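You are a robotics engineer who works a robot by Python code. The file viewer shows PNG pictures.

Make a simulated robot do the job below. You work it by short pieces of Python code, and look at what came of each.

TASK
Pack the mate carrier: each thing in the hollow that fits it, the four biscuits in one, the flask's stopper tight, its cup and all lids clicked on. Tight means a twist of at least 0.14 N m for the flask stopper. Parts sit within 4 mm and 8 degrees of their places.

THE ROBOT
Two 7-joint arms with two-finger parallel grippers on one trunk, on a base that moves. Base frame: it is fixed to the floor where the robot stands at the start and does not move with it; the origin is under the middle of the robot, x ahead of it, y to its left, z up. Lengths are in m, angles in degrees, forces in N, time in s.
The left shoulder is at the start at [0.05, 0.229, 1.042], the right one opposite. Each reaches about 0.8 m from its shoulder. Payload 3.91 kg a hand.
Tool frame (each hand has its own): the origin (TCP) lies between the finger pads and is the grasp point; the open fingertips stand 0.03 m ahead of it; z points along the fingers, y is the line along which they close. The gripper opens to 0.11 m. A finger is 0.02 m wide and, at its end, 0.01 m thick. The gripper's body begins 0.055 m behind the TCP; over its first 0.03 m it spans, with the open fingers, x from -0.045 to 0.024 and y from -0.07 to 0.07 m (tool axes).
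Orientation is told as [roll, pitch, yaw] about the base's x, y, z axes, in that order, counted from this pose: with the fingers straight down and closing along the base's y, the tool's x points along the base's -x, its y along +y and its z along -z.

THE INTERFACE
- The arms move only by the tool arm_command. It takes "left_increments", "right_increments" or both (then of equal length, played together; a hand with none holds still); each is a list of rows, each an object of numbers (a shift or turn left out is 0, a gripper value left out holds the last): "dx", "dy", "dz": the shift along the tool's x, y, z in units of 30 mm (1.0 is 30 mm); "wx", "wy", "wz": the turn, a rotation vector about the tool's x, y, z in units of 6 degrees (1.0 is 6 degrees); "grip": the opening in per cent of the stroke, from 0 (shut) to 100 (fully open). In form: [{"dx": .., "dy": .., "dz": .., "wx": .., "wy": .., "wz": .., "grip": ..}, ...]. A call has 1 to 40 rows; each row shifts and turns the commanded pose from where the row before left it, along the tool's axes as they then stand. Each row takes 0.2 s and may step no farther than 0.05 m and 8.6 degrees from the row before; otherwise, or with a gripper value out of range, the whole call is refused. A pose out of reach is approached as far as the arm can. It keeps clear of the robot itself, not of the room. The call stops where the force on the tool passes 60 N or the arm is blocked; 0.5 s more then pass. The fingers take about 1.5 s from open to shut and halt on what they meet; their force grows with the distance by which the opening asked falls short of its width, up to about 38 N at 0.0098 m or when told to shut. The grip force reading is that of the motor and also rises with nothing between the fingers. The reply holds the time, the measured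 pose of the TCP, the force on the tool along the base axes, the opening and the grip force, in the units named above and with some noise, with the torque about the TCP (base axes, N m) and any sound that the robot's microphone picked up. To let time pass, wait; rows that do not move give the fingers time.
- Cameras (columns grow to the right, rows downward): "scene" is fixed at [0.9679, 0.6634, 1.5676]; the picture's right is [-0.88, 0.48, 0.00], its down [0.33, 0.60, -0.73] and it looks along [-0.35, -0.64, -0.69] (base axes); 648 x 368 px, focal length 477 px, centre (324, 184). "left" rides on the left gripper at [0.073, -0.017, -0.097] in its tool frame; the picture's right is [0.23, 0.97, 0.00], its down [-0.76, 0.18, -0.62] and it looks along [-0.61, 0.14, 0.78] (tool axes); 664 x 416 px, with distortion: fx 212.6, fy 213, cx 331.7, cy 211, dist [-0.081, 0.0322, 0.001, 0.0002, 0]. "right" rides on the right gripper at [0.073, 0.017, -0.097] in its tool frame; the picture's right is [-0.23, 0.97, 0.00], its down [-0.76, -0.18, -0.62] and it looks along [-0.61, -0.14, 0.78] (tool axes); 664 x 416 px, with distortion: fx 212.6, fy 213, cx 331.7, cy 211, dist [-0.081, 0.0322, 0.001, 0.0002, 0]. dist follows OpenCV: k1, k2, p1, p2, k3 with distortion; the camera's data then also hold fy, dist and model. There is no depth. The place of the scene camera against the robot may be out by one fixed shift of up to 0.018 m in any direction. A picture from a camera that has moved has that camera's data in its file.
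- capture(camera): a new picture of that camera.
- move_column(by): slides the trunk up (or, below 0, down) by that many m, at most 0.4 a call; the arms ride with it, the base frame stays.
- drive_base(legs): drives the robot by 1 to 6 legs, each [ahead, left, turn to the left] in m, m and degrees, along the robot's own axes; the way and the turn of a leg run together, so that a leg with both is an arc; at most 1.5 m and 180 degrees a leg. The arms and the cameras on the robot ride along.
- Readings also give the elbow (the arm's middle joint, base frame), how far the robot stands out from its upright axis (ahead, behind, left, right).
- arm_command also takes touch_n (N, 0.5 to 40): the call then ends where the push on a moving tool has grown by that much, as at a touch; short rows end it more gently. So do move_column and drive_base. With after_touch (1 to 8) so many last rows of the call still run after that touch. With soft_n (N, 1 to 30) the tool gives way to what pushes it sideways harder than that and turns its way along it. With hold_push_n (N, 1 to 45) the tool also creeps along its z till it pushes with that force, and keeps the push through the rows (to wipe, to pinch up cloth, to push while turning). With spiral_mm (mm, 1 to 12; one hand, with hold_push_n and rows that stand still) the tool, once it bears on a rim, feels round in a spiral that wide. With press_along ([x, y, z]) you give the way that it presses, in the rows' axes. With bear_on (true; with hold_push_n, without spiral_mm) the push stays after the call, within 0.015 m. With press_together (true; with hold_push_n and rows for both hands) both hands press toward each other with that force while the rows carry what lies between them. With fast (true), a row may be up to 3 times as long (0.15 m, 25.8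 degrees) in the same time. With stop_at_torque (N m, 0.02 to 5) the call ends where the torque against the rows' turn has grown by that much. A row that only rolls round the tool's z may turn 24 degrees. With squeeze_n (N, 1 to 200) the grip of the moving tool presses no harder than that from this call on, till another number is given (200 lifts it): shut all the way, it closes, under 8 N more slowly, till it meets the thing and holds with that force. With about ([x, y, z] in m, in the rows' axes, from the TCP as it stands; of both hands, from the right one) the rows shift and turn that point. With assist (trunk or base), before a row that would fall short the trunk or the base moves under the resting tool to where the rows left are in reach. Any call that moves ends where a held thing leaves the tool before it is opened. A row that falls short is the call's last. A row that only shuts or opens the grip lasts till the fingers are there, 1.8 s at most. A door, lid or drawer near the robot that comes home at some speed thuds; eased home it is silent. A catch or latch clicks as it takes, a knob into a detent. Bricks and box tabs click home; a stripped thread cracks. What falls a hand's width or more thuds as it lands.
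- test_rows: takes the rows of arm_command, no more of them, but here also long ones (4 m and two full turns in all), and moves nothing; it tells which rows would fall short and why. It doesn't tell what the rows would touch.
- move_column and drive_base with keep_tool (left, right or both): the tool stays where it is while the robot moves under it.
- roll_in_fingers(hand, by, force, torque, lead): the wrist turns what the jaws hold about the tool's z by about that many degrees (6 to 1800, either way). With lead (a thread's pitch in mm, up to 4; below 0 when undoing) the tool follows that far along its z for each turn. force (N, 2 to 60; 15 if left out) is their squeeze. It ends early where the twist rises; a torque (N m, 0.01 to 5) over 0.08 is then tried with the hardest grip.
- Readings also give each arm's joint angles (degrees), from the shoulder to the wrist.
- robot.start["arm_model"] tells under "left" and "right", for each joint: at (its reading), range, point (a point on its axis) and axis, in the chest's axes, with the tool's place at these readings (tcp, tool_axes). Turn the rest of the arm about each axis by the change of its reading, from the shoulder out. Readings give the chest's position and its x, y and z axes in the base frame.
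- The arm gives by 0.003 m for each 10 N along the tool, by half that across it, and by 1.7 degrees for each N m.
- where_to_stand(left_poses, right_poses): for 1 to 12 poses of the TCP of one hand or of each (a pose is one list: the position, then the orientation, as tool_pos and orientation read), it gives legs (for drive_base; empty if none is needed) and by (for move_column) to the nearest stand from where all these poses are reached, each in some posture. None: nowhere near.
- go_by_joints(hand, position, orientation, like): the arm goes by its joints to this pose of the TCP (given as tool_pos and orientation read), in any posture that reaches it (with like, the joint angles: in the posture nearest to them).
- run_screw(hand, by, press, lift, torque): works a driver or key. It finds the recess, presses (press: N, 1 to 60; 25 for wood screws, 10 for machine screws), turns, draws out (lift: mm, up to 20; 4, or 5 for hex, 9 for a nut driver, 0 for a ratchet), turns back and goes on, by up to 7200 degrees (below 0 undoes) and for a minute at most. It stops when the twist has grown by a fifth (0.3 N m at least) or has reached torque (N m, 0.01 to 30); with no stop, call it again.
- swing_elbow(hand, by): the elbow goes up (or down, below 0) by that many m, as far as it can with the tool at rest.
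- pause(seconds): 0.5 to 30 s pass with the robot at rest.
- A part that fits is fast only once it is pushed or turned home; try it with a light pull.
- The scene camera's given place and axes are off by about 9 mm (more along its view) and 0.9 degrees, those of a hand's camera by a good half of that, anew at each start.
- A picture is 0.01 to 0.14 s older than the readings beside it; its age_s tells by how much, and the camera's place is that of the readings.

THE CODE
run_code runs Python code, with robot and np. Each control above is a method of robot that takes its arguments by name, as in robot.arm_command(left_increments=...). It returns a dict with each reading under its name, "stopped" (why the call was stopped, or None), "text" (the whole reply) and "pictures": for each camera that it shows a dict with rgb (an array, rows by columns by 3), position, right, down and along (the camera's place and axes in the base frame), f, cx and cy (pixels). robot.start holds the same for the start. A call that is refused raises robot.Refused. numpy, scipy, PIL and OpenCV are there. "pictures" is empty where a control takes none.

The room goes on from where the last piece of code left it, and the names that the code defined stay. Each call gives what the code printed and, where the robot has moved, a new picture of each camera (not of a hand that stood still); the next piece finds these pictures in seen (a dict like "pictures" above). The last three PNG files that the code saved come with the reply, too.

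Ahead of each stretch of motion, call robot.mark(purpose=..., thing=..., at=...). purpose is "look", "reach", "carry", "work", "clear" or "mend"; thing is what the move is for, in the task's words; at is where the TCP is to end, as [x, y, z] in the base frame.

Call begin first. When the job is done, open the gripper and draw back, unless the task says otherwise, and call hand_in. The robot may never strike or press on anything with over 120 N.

Request:
begin()

```text
The code runs in /workdir/runs/start0.
clock: 0.0
left_tool_pos: [0.4861, 0.1826, 1.1711]
left_orientation: [0.1, 0.1, 0.1]
left_contact_force: [0.7, -0.1, -0.4]
left_torque: [-0.01, 0.02, 0.02]
left_opening: 0.1103
left_grip_force: 0.0
left_joint angles: [130.0, 25.6, -97.3, 62.5, -61.5, 115.2, -138.9]
left_elbow: [0.2728, 0.3438, 1.2264]
right_tool_pos: [0.3381, -0.0999, 1.0978]
right_orientation: [0.0, 0.0, 0.1]
right_contact_force: [0.0, -0.3, 0.1]
right_torque: [0.03, -0.03, 0.02]
right_opening: 0.11
right_grip_force: 0.1
right_joint angles: [111.3, 29.4, -66.8, 105.8, -60.2, 115.2, -93.0]
right_elbow: [0.3048, -0.3634, 1.148]
trunk travel left (down, up): [-0.262, 0.241]
robot x, y, heading: [-0.002, 0.0022, -0.0]
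stands out: [0.534, 0.295, 0.411, 0.432]
chest position: [-0.0005, -0.0012, 1.0425]
chest axes: [[1.0, 0.0, 0.0], [0.0, 1.0, 0.0], [0.0, 0.0, 1.0]]
at 0 s; pictures: scene, right, left
```

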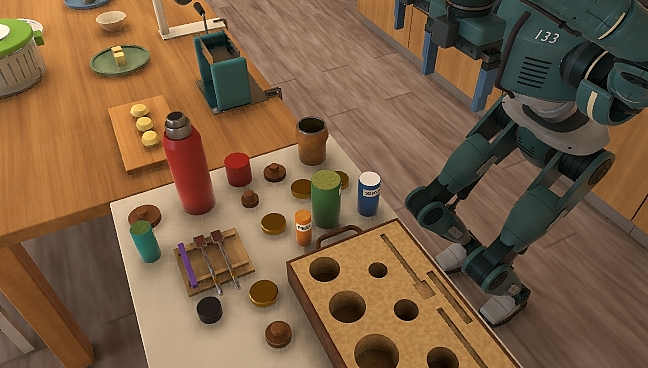

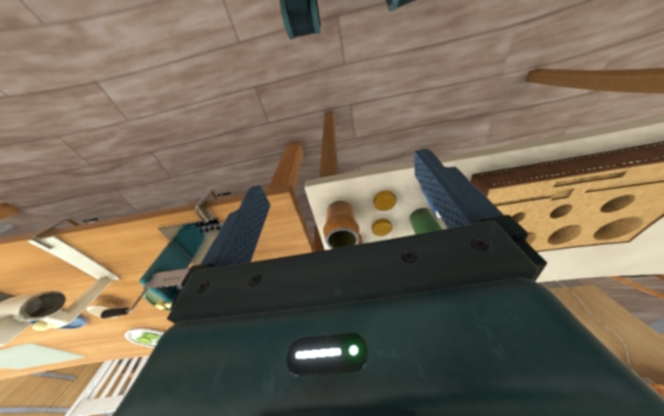

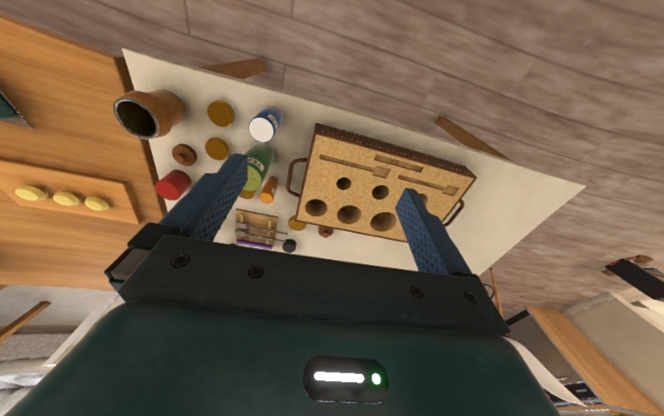

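```python
from PIL import Image
import cv2
print(robot.start.keys())
for k,v in robot.start.items():
    if k not in ('pictures','text'): print(k,v)
P=robot.start['pictures']
for k,p in P.items():
    print(k,{a:(b if a!='rgb' else b.shape) for a,b in p.items()})
def crop(p,x0,y0,x1,y1,s,name):
    im=Image.fromarray(p['rgb'] if isinstance(p,dict) else p).crop((x0,y0,x1,y1)).resize((int((x1-x0)*s),int((y1-y0)*s)),Image.LANCZOS); im.save(name); return im
crop(P['scene'],90,80,400,368,4,'a.png')
crop(P['scene'],270,190,540,368,5,'b.png')
crop(P['left'],90,60,500,280,3.5,'c.png')
```

```text
dict_keys(['stopped', 'text', 'clock', 'left_tool_pos', 'left_orientation', 'left_contact_force', 'left_torque', 'left_opening', 'left_grip_force', 'left_joint angles', 'left_elbow', 'right_tool_pos', 'right_orientation', 'right_contact_force', 'right_torque', 'right_opening', 'right_grip_force', 'right_joint angles', 'right_elbow', 'trunk travel left (down, up)', 'robot x, y, heading', 'stands out', 'chest position', 'chest axes', 'pictures', 'arm_model'])
stopped None
clock 0.0
left_tool_pos [0.4861, 0.1826, 1.1711]
left_orientation [0.1, 0.1, 0.1]
left_contact_force [0.7, -0.1, -0.4]
left_torque [-0.01, 0.02, 0.02]
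left_opening 0.1103
left_grip_force 0.0
left_joint angles [130.0, 25.6, -97.3, 62.5, -61.5, 115.2, -138.9]
left_elbow [0.2728, 0.3438, 1.2264]
right_tool_pos [0.3381, -0.0999, 1.0978]
right_orientation [0.0, 0.0, 0.1]
right_contact_force [0.0, -0.3, 0.1]
right_torque [0.03, -0.03, 0.02]
right_opening 0.11
right_grip_force 0.1
right_joint angles [111.3, 29.4, -66.8, 105.8, -60.2, 115.2, -93.0]
right_elbow [0.3048, -0.3634, 1.148]
trunk travel left (down, up) [-0.262, 0.241]
robot x, y, heading [-0.002, 0.0022, -0.0]
stands out [0.534, 0.295, 0.411, 0.432]
chest position [-0.0005, -0.0012, 1.0425]
chest axes [[1.0, 0.0, 0.0], [0.0, 1.0, 0.0], [0.0, 0.0, 1.0]]
arm_model {'left': {'at': [129.97, 25.6, -97.26, 62.51, -61.49, 115.16, -138.86], 'range': [[-66.0, 170.0], [-23.0, 147.0], [-147.0, 147.0], [2.0, 144.0], [-164.0, 164.0], [-115.0, 115.0], [-172.0, 172.0]], 'point': [[0.05, 0.1646, 0.0], [0.05, 0.229, 0.0], [0.1143, 0.2692, 0.0539], [0.2725, 0.345, 0.1832], [0.3464, 0.3039, 0.2327], [0.4857, 0.1827, 0.3195], [0.4857, 0.1827, 0.2645]], 'axis': [[0.0, -1.0, 0.0], [-0.6424, 0.0, 0.7664], [-0.6912, -0.432, -0.5793], [0.5954, 0.114, -0.7953], [-0.6824, 0.5942, -0.4257], [0.6568, 0.754, -0.0004], [-0.0002, 0.0007, 1.0]], 'slides': [False, False, False, False, False, False, False], 'tcp': [0.4857, 0.1826, 0.1295], 'tool_axes': [[-1.0, -0.0015, -0.0002], [-0.0015, 1.0, -0.0007], [0.0002, -0.0007, -1.0]]}, 'right': {'at': [111.34, 29.42, -66.76, 105.78, -60.18, 115.16, -92.96], 'range': [[-66.0, 170.0], [-23.0, 147.0], [-147.0, 147.0], [2.0, 144.0], [-164.0, 164.0], [-115.0, 115.0], [-172.0, 172.0]], 'point': [[0.05, -0.1646, 0.0], [0.05, -0.229, 0.0], [0.1255, -0.2747, 0.0295], [0.307, -0.3653, 0.1089], [0.3286, -0.2836, 0.1587], [0.3379, -0.0993, 0.2456], [0.3379, -0.0992, 0.1906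]], 'axis': [[0.0, -1.0, 0.0], [0.3639, 0.0, -0.9315], [0.8113, -0.4913, 0.3169], [-0.5149, -0.3437, 0.7853], [0.0459, 0.9037, 0.4256], [-0.9987, 0.0505, 0.0004], [-0.0004, 0.0005, -1.0]], 'slides': [False, False, False, False, False, False, False], 'tcp': [0.3378, -0.0992, 0.0556], 'tool_axes': [[-1.0, -0.0011, 0.0004], [-0.0011, 1.0, 0.0005], [-0.0004, 0.0005, -1.0]]}}
scene {'position': array([0.9679, 0.6634, 1.5676]), 'right': array([-0.8772,  0.4801,  0.    ]), 'down': array([ 0.3303,  0.6035, -0.7258]), 'along': array([-0.3484, -0.6367, -0.6879]), 'f': 477.2, 'cx': 324.0, 'cy': 184.0, 'age_s': 0.103, 'rgb': (368, 648, 3)}
right {'position': array([ 0.2656, -0.0825,  1.1933]), 'right': array([2.261e-01, 9.741e-01, 4.000e-04]), 'down': array([ 0.7616, -0.177 ,  0.6233]), 'along': array([ 0.6073, -0.1406, -0.782 ]), 'f': 212.6, 'cx': 331.7, 'cy': 211.0, 'fy': 213.0, 'dist': array([-0.081 ,  0.0322,  0.001 ,  0.0002,  0.    ]), 'model': 'radial', 'age_s': 0.099, 'rgb': (416, 664, 3)}
left {'position': array([0.4132, 0.1659, 1.2681]), 'right': array([-2.298e-01,  9.732e-01, -8.000e-04]), 'down': array([0.7611, 0.1802, 0.6231]), 'along': array([ 0.6065,  0.1426, -0.7822]), 'f': 212.6, 'cx': 331.7, 'cy': 211.0, 'fy': 213.0, 'dist': array([-0.081 ,  0.0322,  0.001 ,  0.0002,  0.    ]), 'model': 'radial', 'age_s': 0.12, 'rgb': (416, 664, 3)}
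at 0 s; pictures: a.png, b.png, c.png
```

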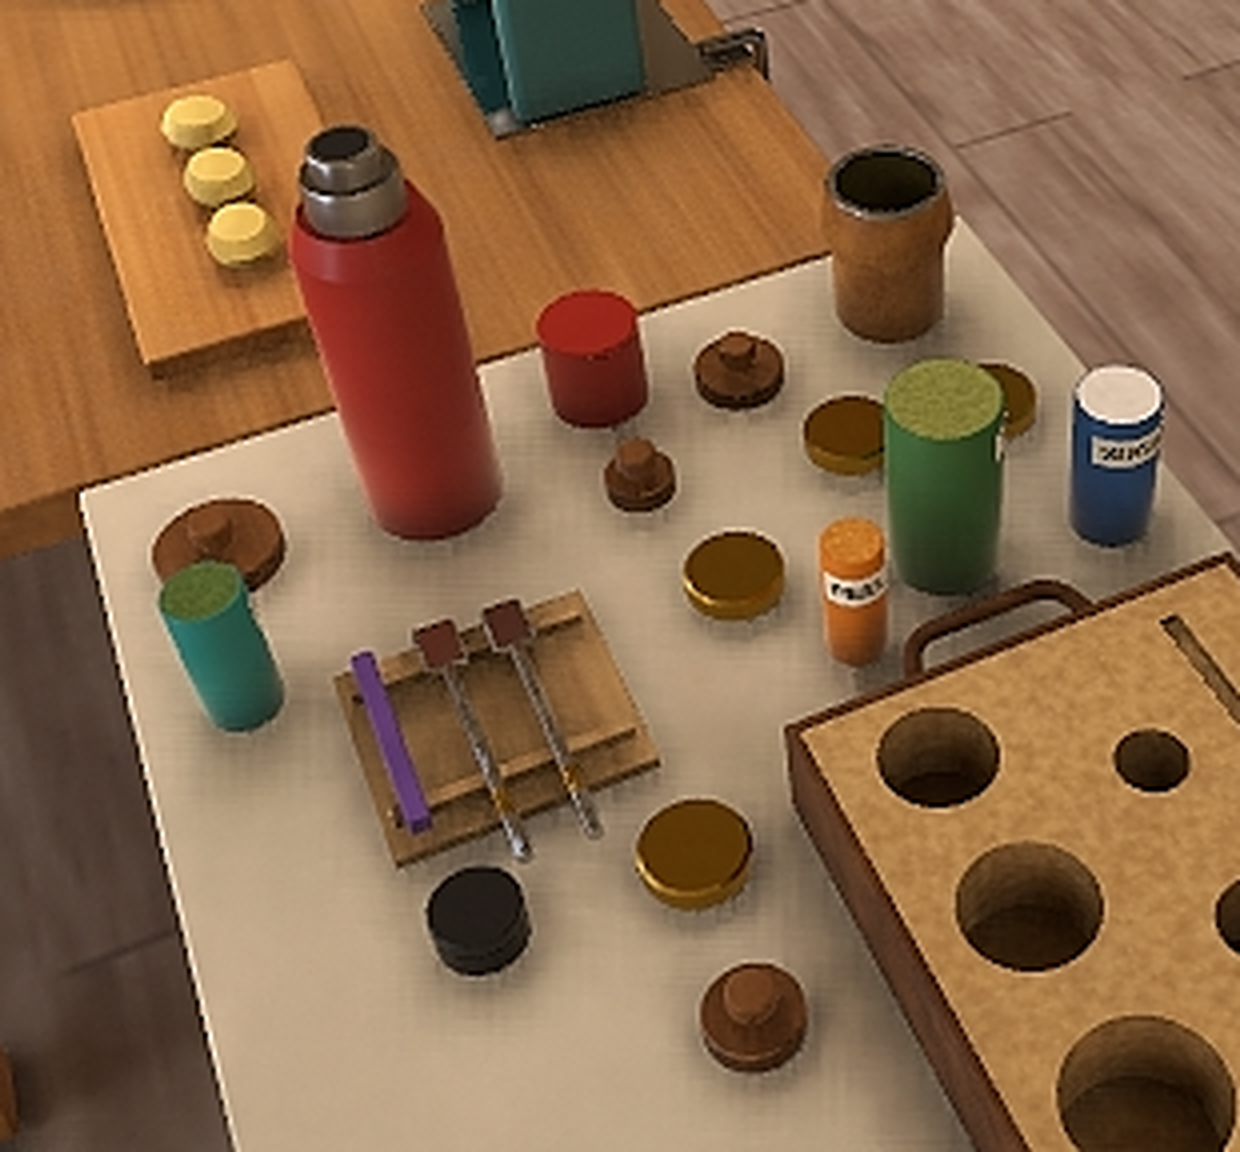

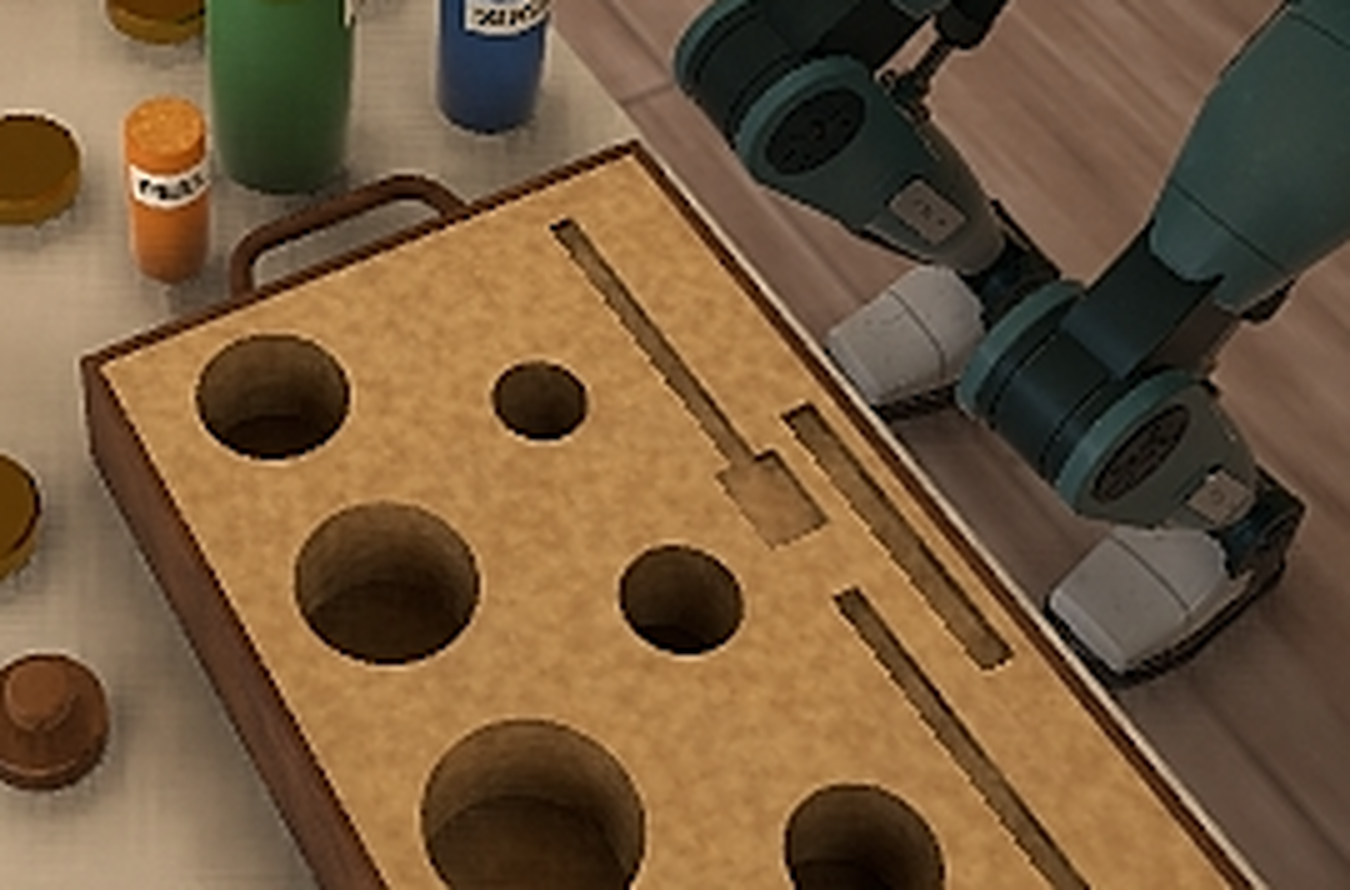

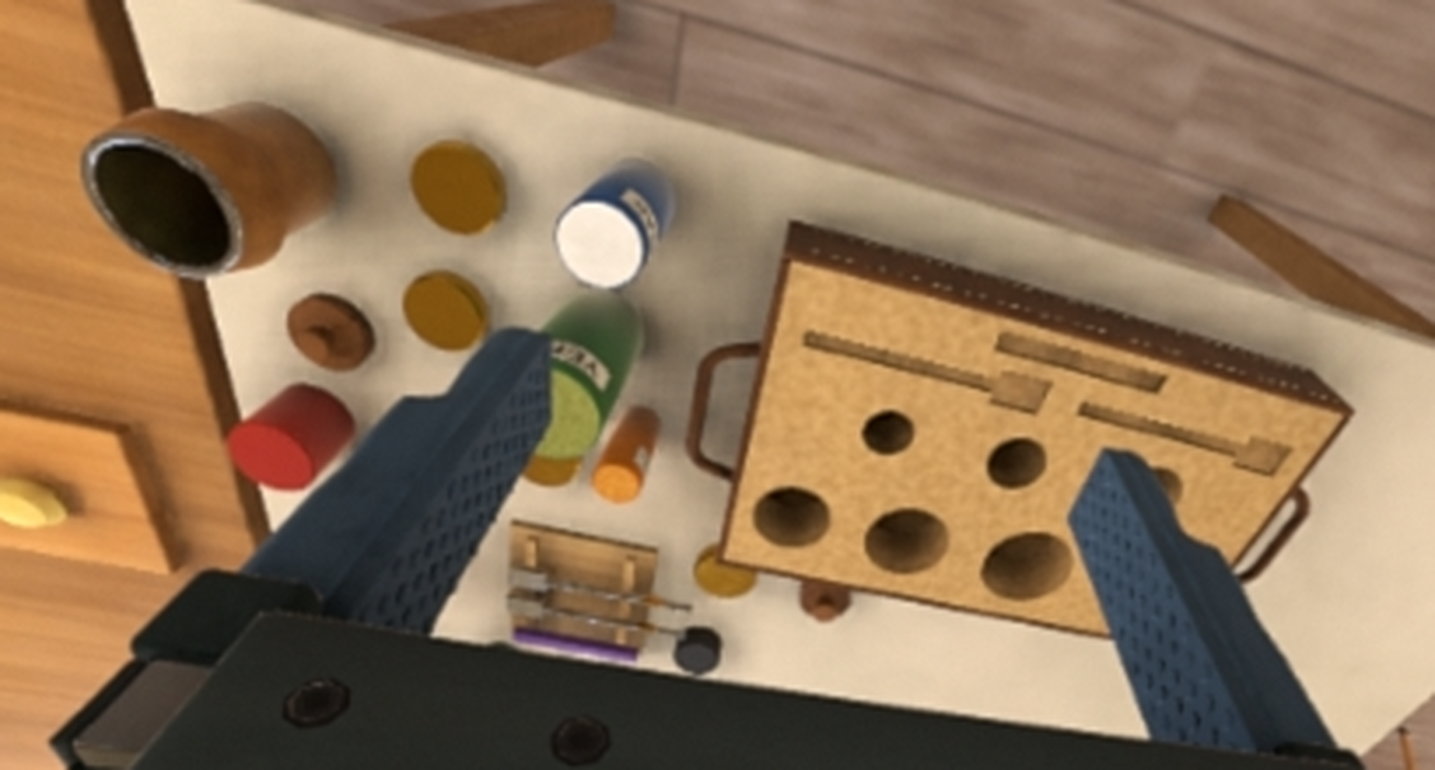

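```python
import time
def getpic(r,cam): return r['pictures'][cam]
def avg(cam,n=8):
    ps=[getpic(robot.capture(camera=cam),cam) for i in range(n)]
    p=dict(ps[-1]); p['rgb']=np.clip(np.mean([q['rgb'].astype(float) for q in ps],0)+.5,0,255).astype(np.uint8)
    for k in ('position','right','down','along'): p[k]=np.mean([q[k] for q in ps],0)
    return p
r=robot.capture(camera='scene'); print(r['text'])
t=time.time()
S0=avg('scene',12); L0=avg('left',12); R0=avg('right',12)
print(time.time()-t)
r=robot.capture(camera='left'); print(r['text'], r.keys())
def ray(p,u,v):
    if 'dist' in p:
        K=np.array([[p['f'],0,p['cx']],[0,p['fy'],p['cy']],[0,0,1]])
        xy=cv2.undistortPointsIter(np.array([[[u,v]]],float),K,np.array(p['dist']),None,None,(cv2.TERM_CRITERIA_COUNT|cv2.TERM_CRITERIA_EPS,100,1e-10))[0,0]
    else: xy=[(u-p['cx'])/p['f'],(v-p['cy'])/p['f']]
    d=p['right']*xy[0]+p['down']*xy[1]+p['along']
    return np.array(p['position']),d/np.linalg.norm(d)
def onz(p,u,v,z):
    o,d=ray(p,u,v); return o+d*(z-o[2])/d[2]
def tri(*obs):
    A=np.zeros((3,3));b=np.zeros(3);rs=[ray(*o) for o in obs]
    for o,d in rs:
        M=np.eye(3)-np.outer(d,d);A+=M;b+=M@o
    x=np.linalg.solve(A,b)
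    return x,[float(np.linalg.norm(np.cross(x-o,d))) for o,d in rs]
crop(S0,100,100,400,368,5,'a.png')
crop(R0,280,130,664,300,4,'b.png')
crop(L0,90,30,600,280,3,'c.png')
```

```text
taken
12.1874098777771
taken dict_keys(['stopped', 'text', 'taken', 'pictures'])
at 0 s; pictures: a.png, b.png, c.png
```

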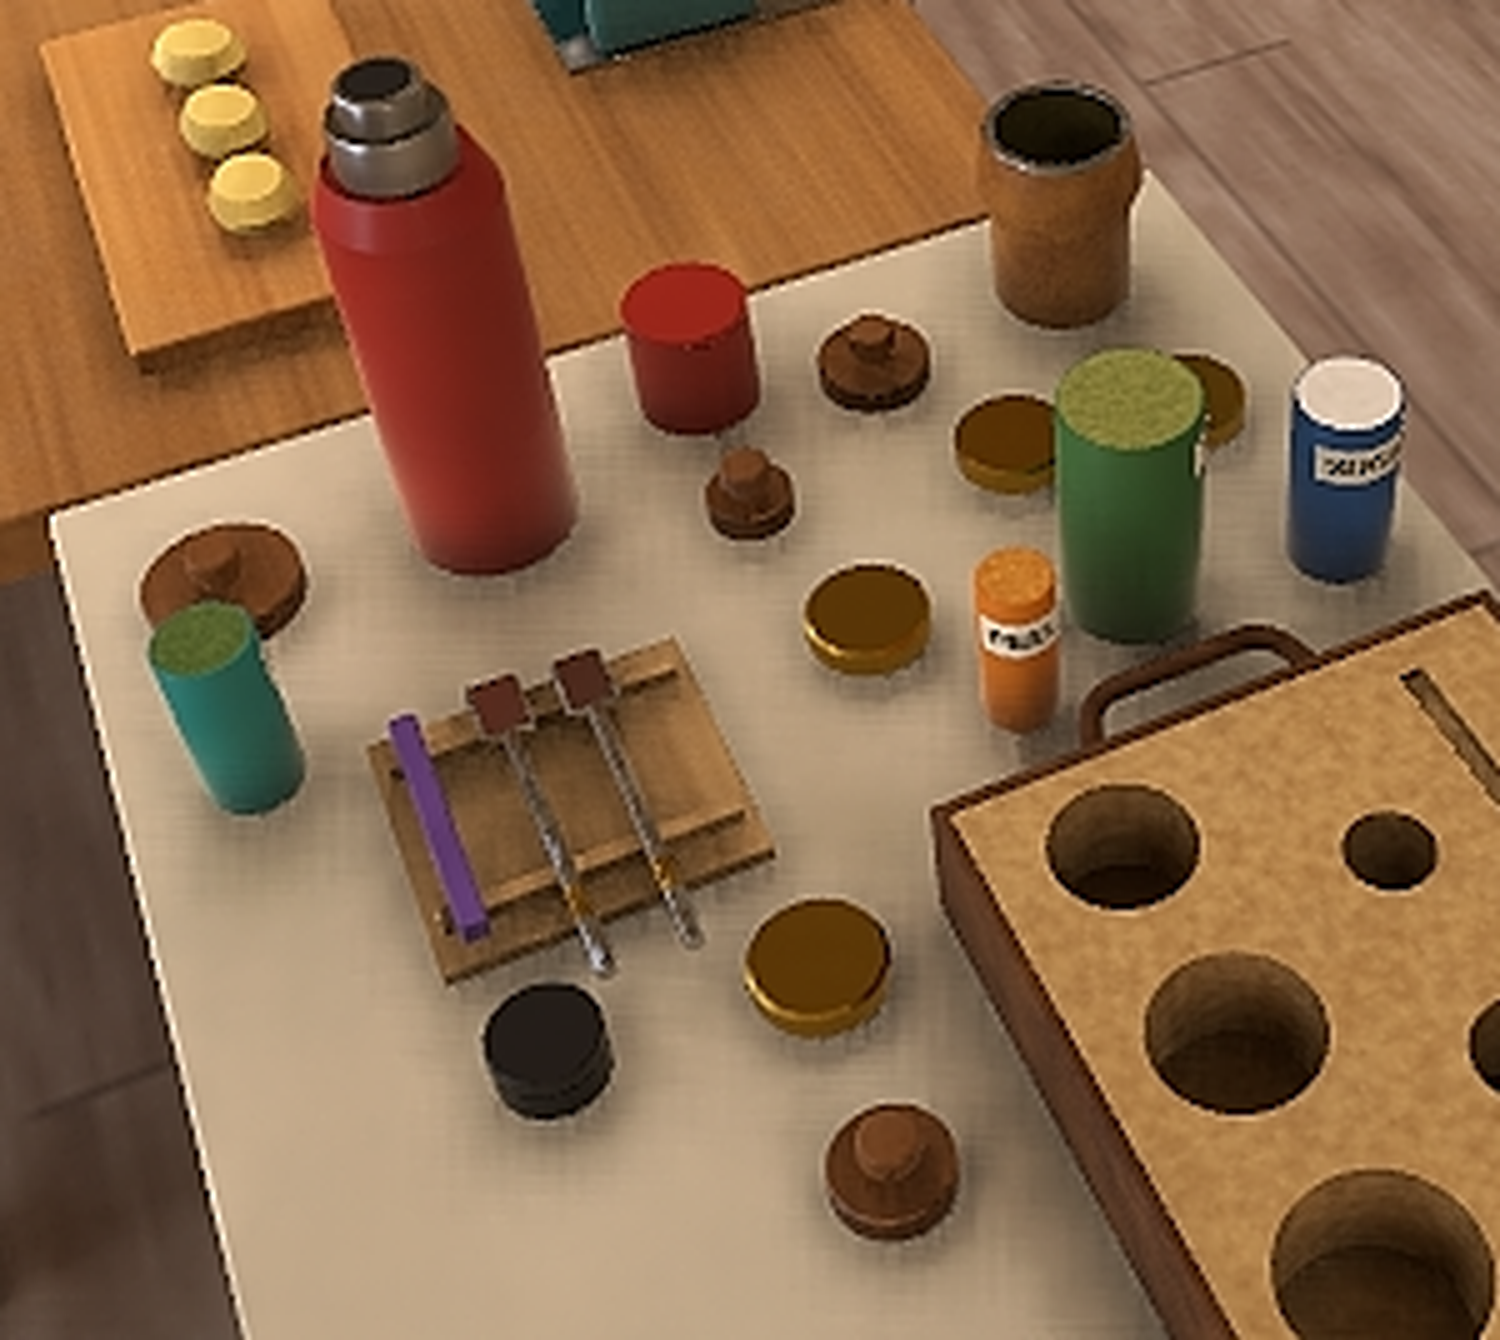

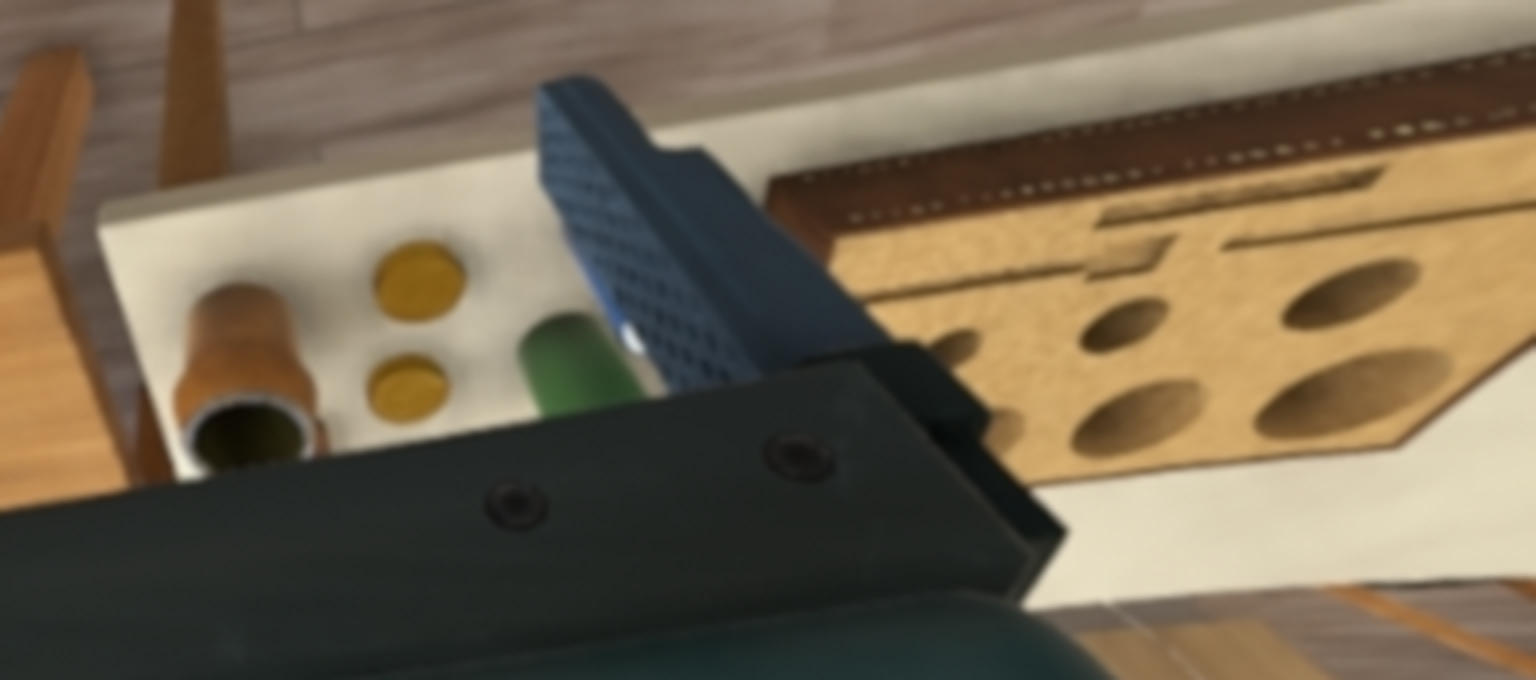

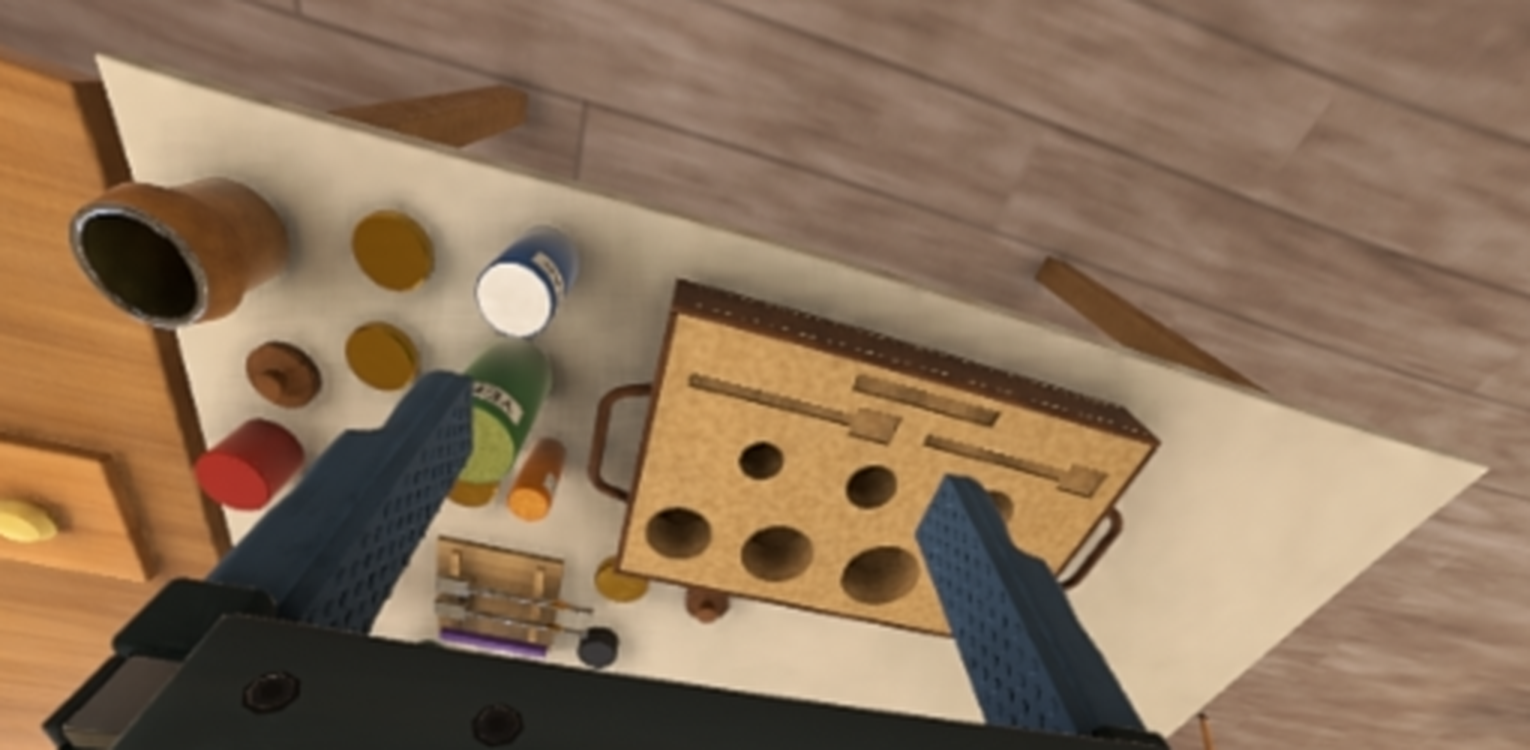

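```python
sc=lambda X,Y:(S0,100+X/5-.5,100+Y/5-.5)
lc=lambda X,Y:(L0,90+X/3-.5,30+Y/3-.5)
rc=lambda X,Y:(R0,280+X/4-.5,130+Y/4-.5)
np.set_printoptions(precision=4,suppress=True,linewidth=150)
pts={'tablecorner':[sc(1148,172),lc(96,55),rc(100,228)],
'tablecornerLR':[lc(96,55),rc(100,228)],
'car_fr':[sc(932,810),lc(616,570)],
'f1':[sc(1123,846),lc(678,532)],'f2':[sc(1238,1032),lc(776,552)],'f3':[sc(1383,1270),lc(882,575),rc(1137,416)],'f3LR':[lc(882,575),rc(1137,416)],
'n1':[sc(1390,850),lc(761,460)],'n2LR':[lc(871,486),rc(1125,325)],
'sugar':[sc(1349,393),lc(516,298)],'gourd':[sc(1058,127),lc(138,266),rc(249,438)],'gourdLR':[lc(138,266),rc(249,438)],
'orange':[sc(1015,574),lc(530,503)],'cup':[sc(685,303),lc(235,478)],
'b1LR':[lc(390,252),rc(420,285)],'b2':[sc(1011,434),lc(378,358),rc(408,392)],
'stopper':[sc(545,1035),lc(598,651)],'lid4':[sc(887,1138),lc(707,607)],'lidA':[sc(872,332),lc(272,379)]}
for k,o in pts.items():
    x,e=tri(*o); print(k,x,np.round(e,4))
```

```text
tablecorner [ 0.4883 -0.191   0.8148] [0.0029 0.0068 0.0047]
tablecornerLR [ 0.4944 -0.1977  0.802 ] [0.0042 0.0042]
car_fr [0.7725 0.1573 0.8642] [0.0022 0.0022]
f1 [0.7198 0.2024 0.8637] [0.0046 0.0046]
f2 [0.7229 0.2861 0.8607] [0.0061 0.0061]
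f3 [0.726  0.3807 0.8539] [0.0059 0.0084 0.0049]
f3LR [0.7386 0.3875 0.8435] [0.0054 0.0054]
n1 [0.6384 0.2504 0.8656] [0.0063 0.0063]
n2LR [0.6506 0.3416 0.8482] [0.0048 0.0048]
sugar [0.5457 0.0789 0.9085] [0.0031 0.0031]
gourd [ 0.5677 -0.1319  0.9079] [0.003  0.0065 0.0065]
gourdLR [ 0.5742 -0.1352  0.899 ] [0.0053 0.0053]
orange [0.7018 0.088  0.8884] [0.0015 0.0015]
cup [ 0.7485 -0.1465  0.8671] [0.0013 0.0013]
b1LR [ 0.5664 -0.0324  0.8104] [0.0049 0.0049]
b2 [ 0.6396 -0.0444  0.8206] [0.0019 0.0067 0.0059]
stopper [0.9249 0.1513 0.8221] [0.002 0.002]
lid4 [0.8352 0.2479 0.8237] [0.0023 0.0023]
lidA [ 0.6715 -0.1182  0.8396] [0.0008 0.0008]
at 0 s; pictures: none, as the robot has not moved
```

```python
def proj(p,X):
    X=np.asarray(X,float); d=X-p['position']
    x=d@p['right']; y=d@p['down']; z=d@p['along']
    z=np.where(z>1e-4,z,1e-4)
    x=x/z;y=y/z
    if 'dist' in p:
        k1,k2,p1,p2,k3=p['dist']; r2=x*x+y*y; f=1+k1*r2+k2*r2*r2+k3*r2**3
        x,y=x*f+2*p1*x*y+p2*(r2+2*x*x), y*f+p1*(r2+2*y*y)+2*p2*x*y
    return np.stack([x*p['f']+p['cx'],y*p.get('fy',p['f'])+p['cy']],-1)
def topdown(p,z,x0,x1,y0,y1,res=0.001,grid=0.05,name=None):
    # image: up = +x, left = +y
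    xs=np.arange(x1,x0,-res); ys=np.arange(y1,y0,-res)
    G=np.stack(np.meshgrid(xs,ys,indexing='ij')+(np.full((len(xs),len(ys)),z),),-1) if isinstance(np.meshgrid(xs,ys),tuple) else np.stack(np.meshgrid(xs,ys,indexing='ij')+[np.full((len(xs),len(ys)),z)],-1)
    uv=np.clip(proj(p,G),-1e4,1e4).astype(np.float32)
    im=cv2.remap(p['rgb'],uv[...,0],uv[...,1],cv2.INTER_CUBIC)
    if grid:
        ov=im.copy()
        for x in np.arange(np.ceil(x0/grid)*grid,x1,grid):
            r=int(round((x1-x)/res)); cv2.line(ov,(0,r),(len(ys),r),(0,255,255),1); cv2.putText(im,'%.2f'%x,(2,r-2),0,0.45,(0,0,255),1); cv2.putText(ov,'%.2f'%x,(2,r-2),0,0.45,(0,0,255),1)
        for y in np.arange(np.ceil(y0/grid)*grid,y1,grid):
            c=int(round((y1-y)/res)); cv2.line(ov,(c,0),(c,len(xs)),(0,255,255),1); cv2.putText(im,'%.2f'%y,(c+2,14),0,0.45,(0,0,255),1); cv2.putText(ov,'%.2f'%y,(c+2,14),0,0.45,(0,0,255),1)
        im=cv2.addWeighted(im,0.7,ov,0.3,0)
    if name: Image.fromarray(im).save(name)
    return im
topdown(S0,0.808,0.35,1.15,-0.45,0.6,0.0007,0.05,'a.png')
topdown(L0,0.808,0.3,1.15,-0.45,1.0,0.001,0.1,'b.png')
crop(S0,380,0,648,368,3.5,'c.png')
```

```text
at 0 s; pictures: a.png, b.png, c.png
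```

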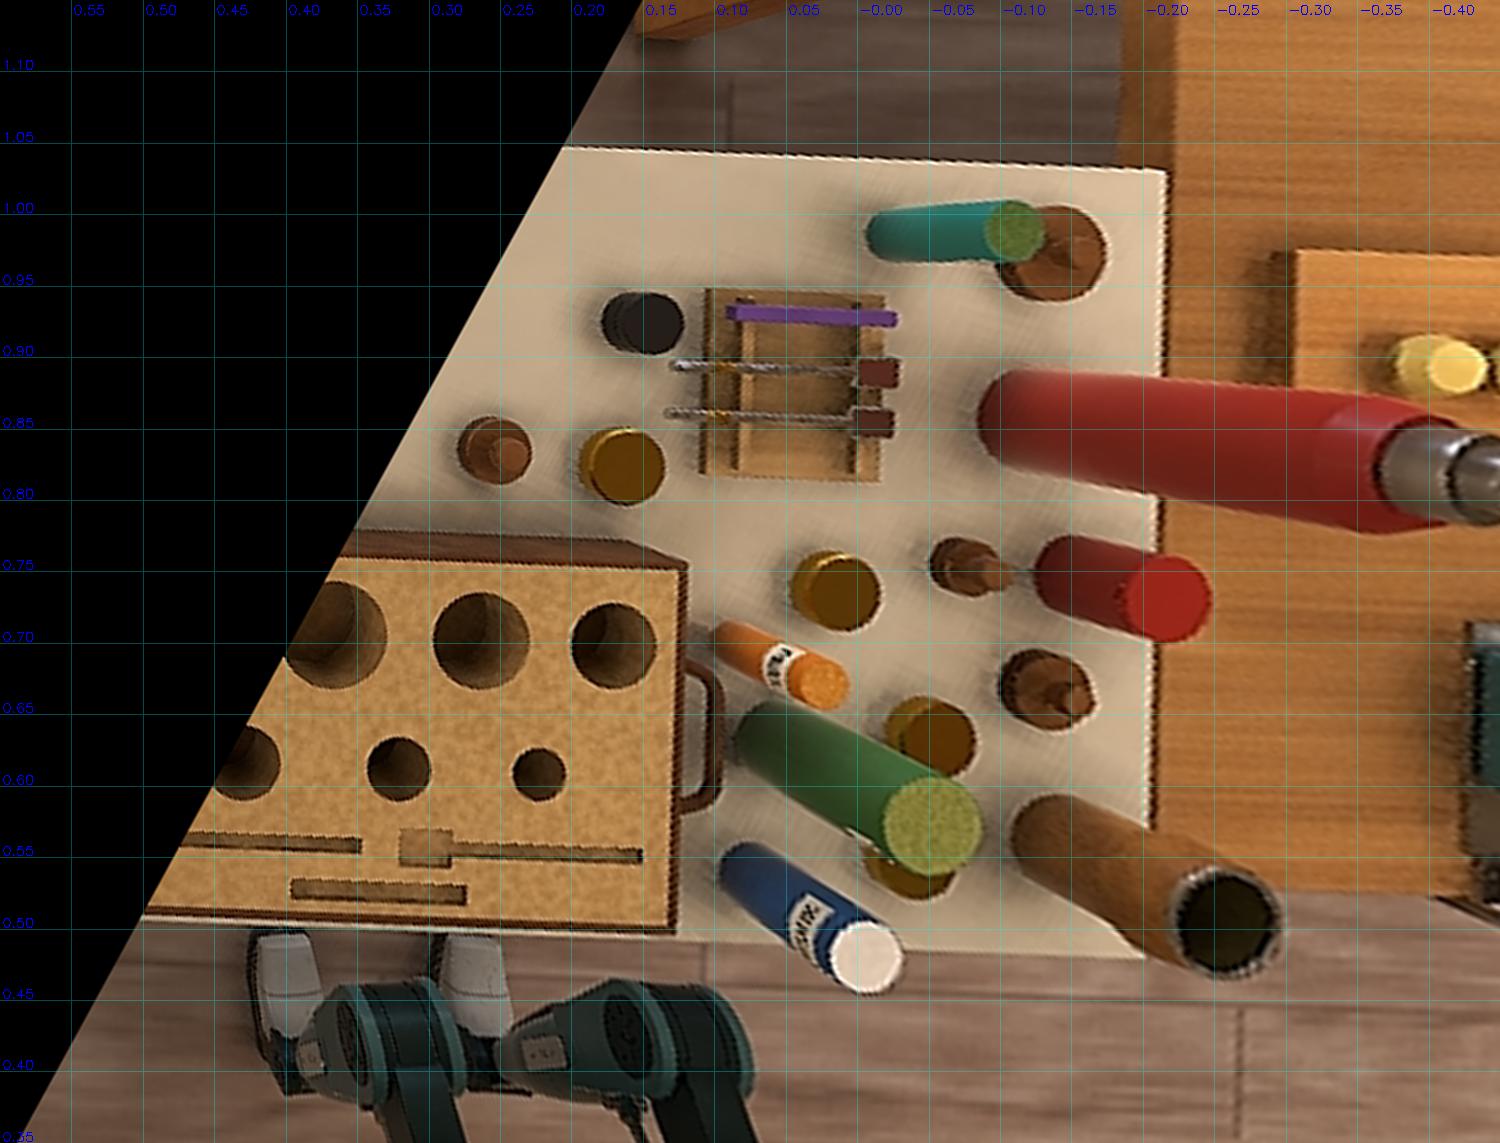

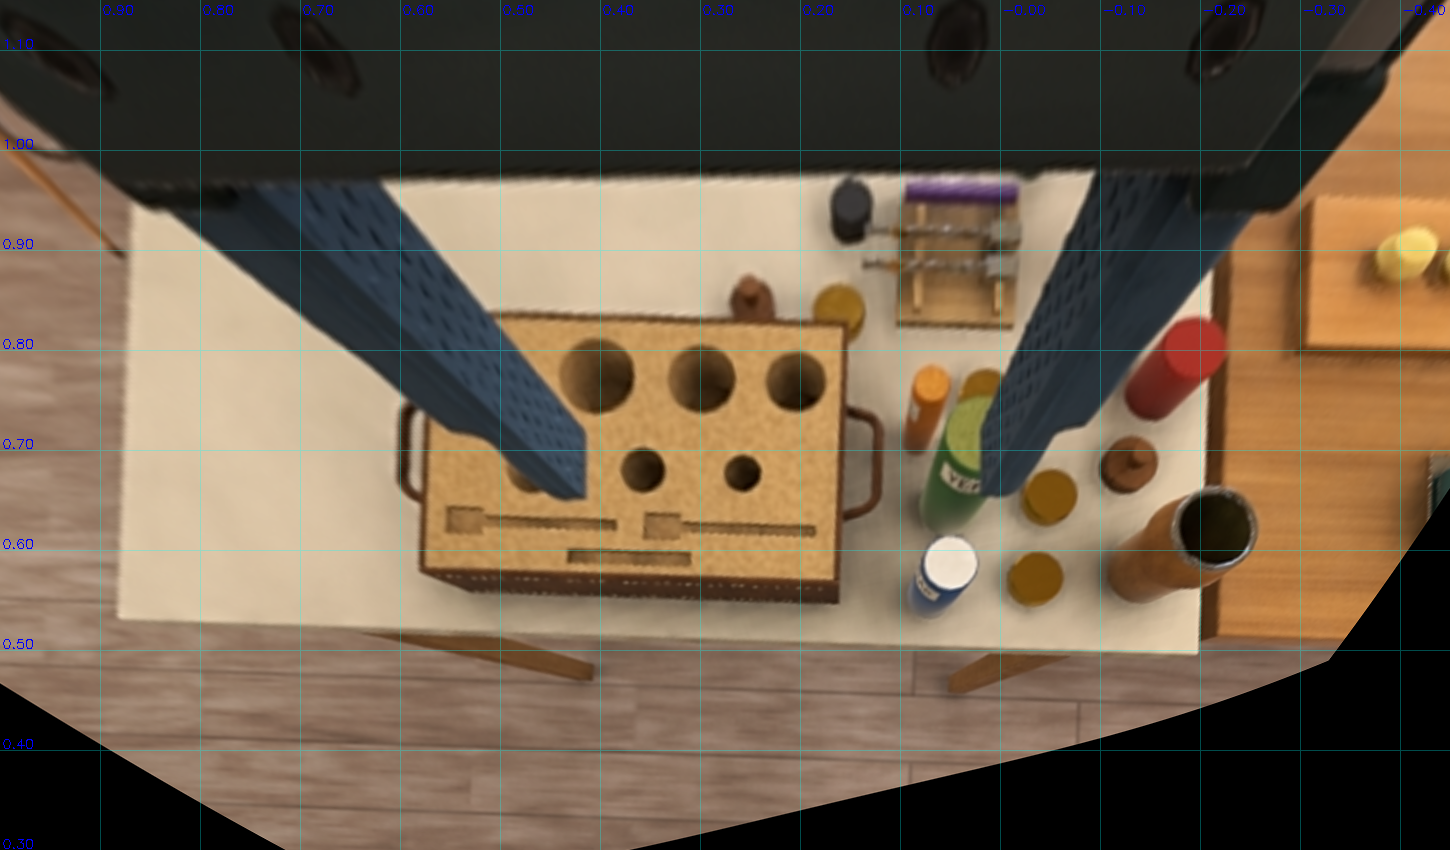

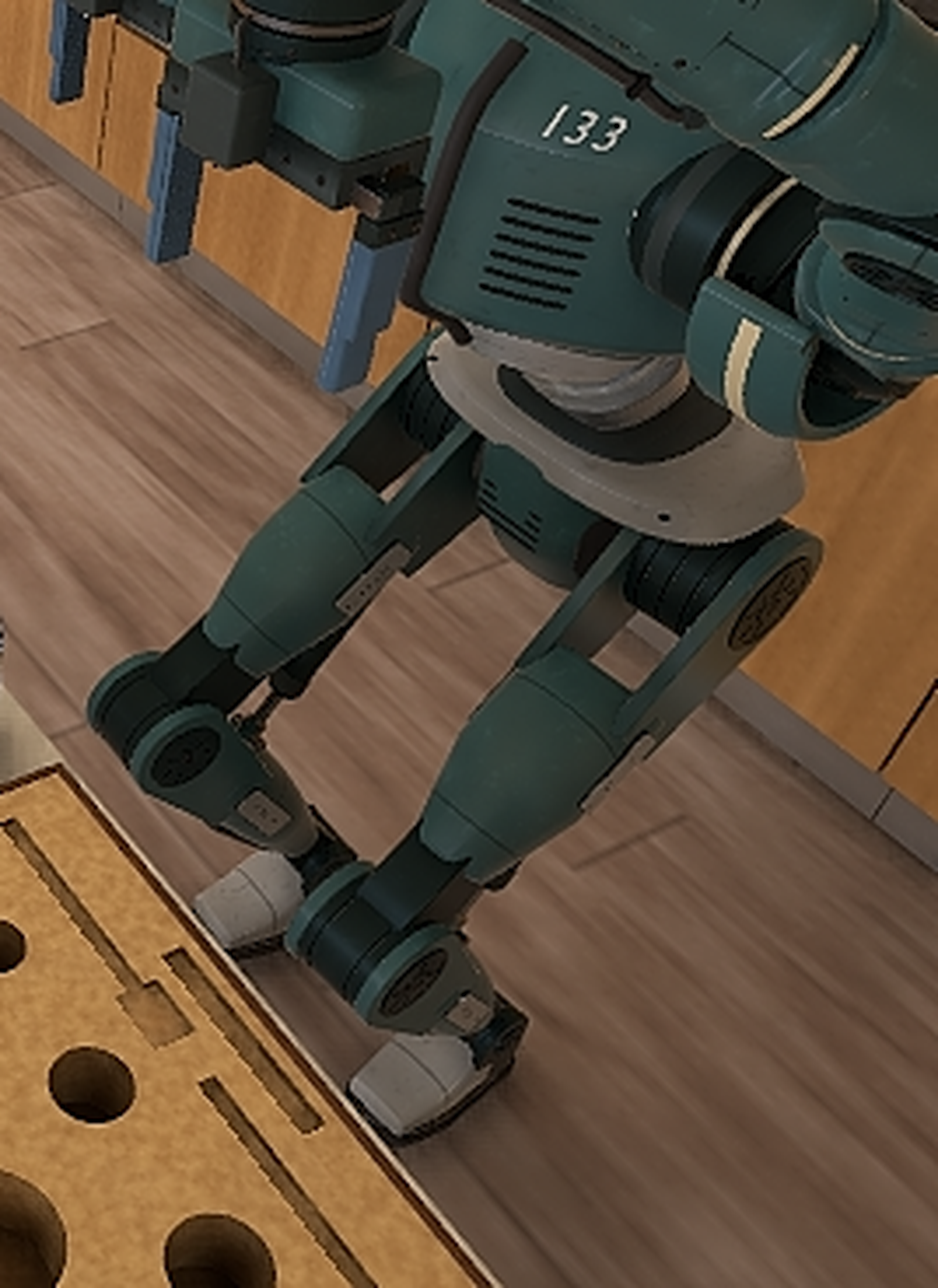

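```python
def ony(p,u,v,y):
    o,d=ray(p,u,v); return o+d*(y-o[1])/d[1]
cc=lambda X,Y:(S0,380+X/3.5-.5,Y/3.5-.5)
for a in (0.09,0.1,0.11,0.12,0.13):
    print(a,ony(*cc(185,760),-a+0.04),ony(*cc(397,968),a+0.04),'hip',ony(*cc(770,603),a+0.07))
print('pelvis front',ony(*cc(485,490),0),'skirt front',ony(*cc(480,430),0),'torso front low',ony(*cc(520,345),0.0),'vent',ony(*cc(540,255),0),'133',ony(*cc(585,125),0))
print('thigh L front', ony(*cc(470,730),0.11), ony(*cc(425,830),0.11), 'knee front',ony(*cc(292,925),0.11),'toe',onz(*cc(352,1090),0.03),onz(*cc(195,900),0.03))
print('table legs feet', onz(*lc(520,105),0), onz(*lc(1045,268),0), onz(R0,330,112,0), onz(R0,295,146,0))
crop(S0,380,0,648,200,5,'a.png')
crop(R0,200,0,664,200,3,'b.png')
```

```text
0.09 [ 0.1979 -0.05    0.4858] [0.0616 0.13   0.3069] hip [-0.1911  0.16    0.669 ]
0.1 [ 0.1871 -0.06    0.4707] [0.0786 0.14   0.3306] hip [-0.168   0.17    0.6869]
0.11 [ 0.1763 -0.07    0.4555] [0.0956 0.15   0.3542] hip [-0.145   0.18    0.7047]
0.12 [ 0.1655 -0.08    0.4404] [0.1126 0.16   0.3778] hip [-0.122   0.19    0.7226]
0.13 [ 0.1547 -0.09    0.4252] [0.1296 0.17   0.4015] hip [-0.099   0.2     0.7404]
pelvis front [-0.013   0.      0.7409] skirt front [0.0188 0.     0.8108] torso front low [0.0061 0.     0.8831] vent [0.0184 0.     0.9612] 133 [0.0177 0.     1.058 ]
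thigh L front [0.061  0.11   0.6022] [0.0686 0.11   0.4838] knee front [0.2014 0.11   0.4368] toe [0.0124 0.1063 0.03  ] [ 0.     -0.1704  0.03  ]
table legs feet [ 0.5561 -0.1592  0.    ] [0.5897 0.8392 0.    ] [ 0.537  -0.1543  0.    ] [ 0.6733 -0.3959  0.    ]
at 0 s; pictures: a.png, b.png
```

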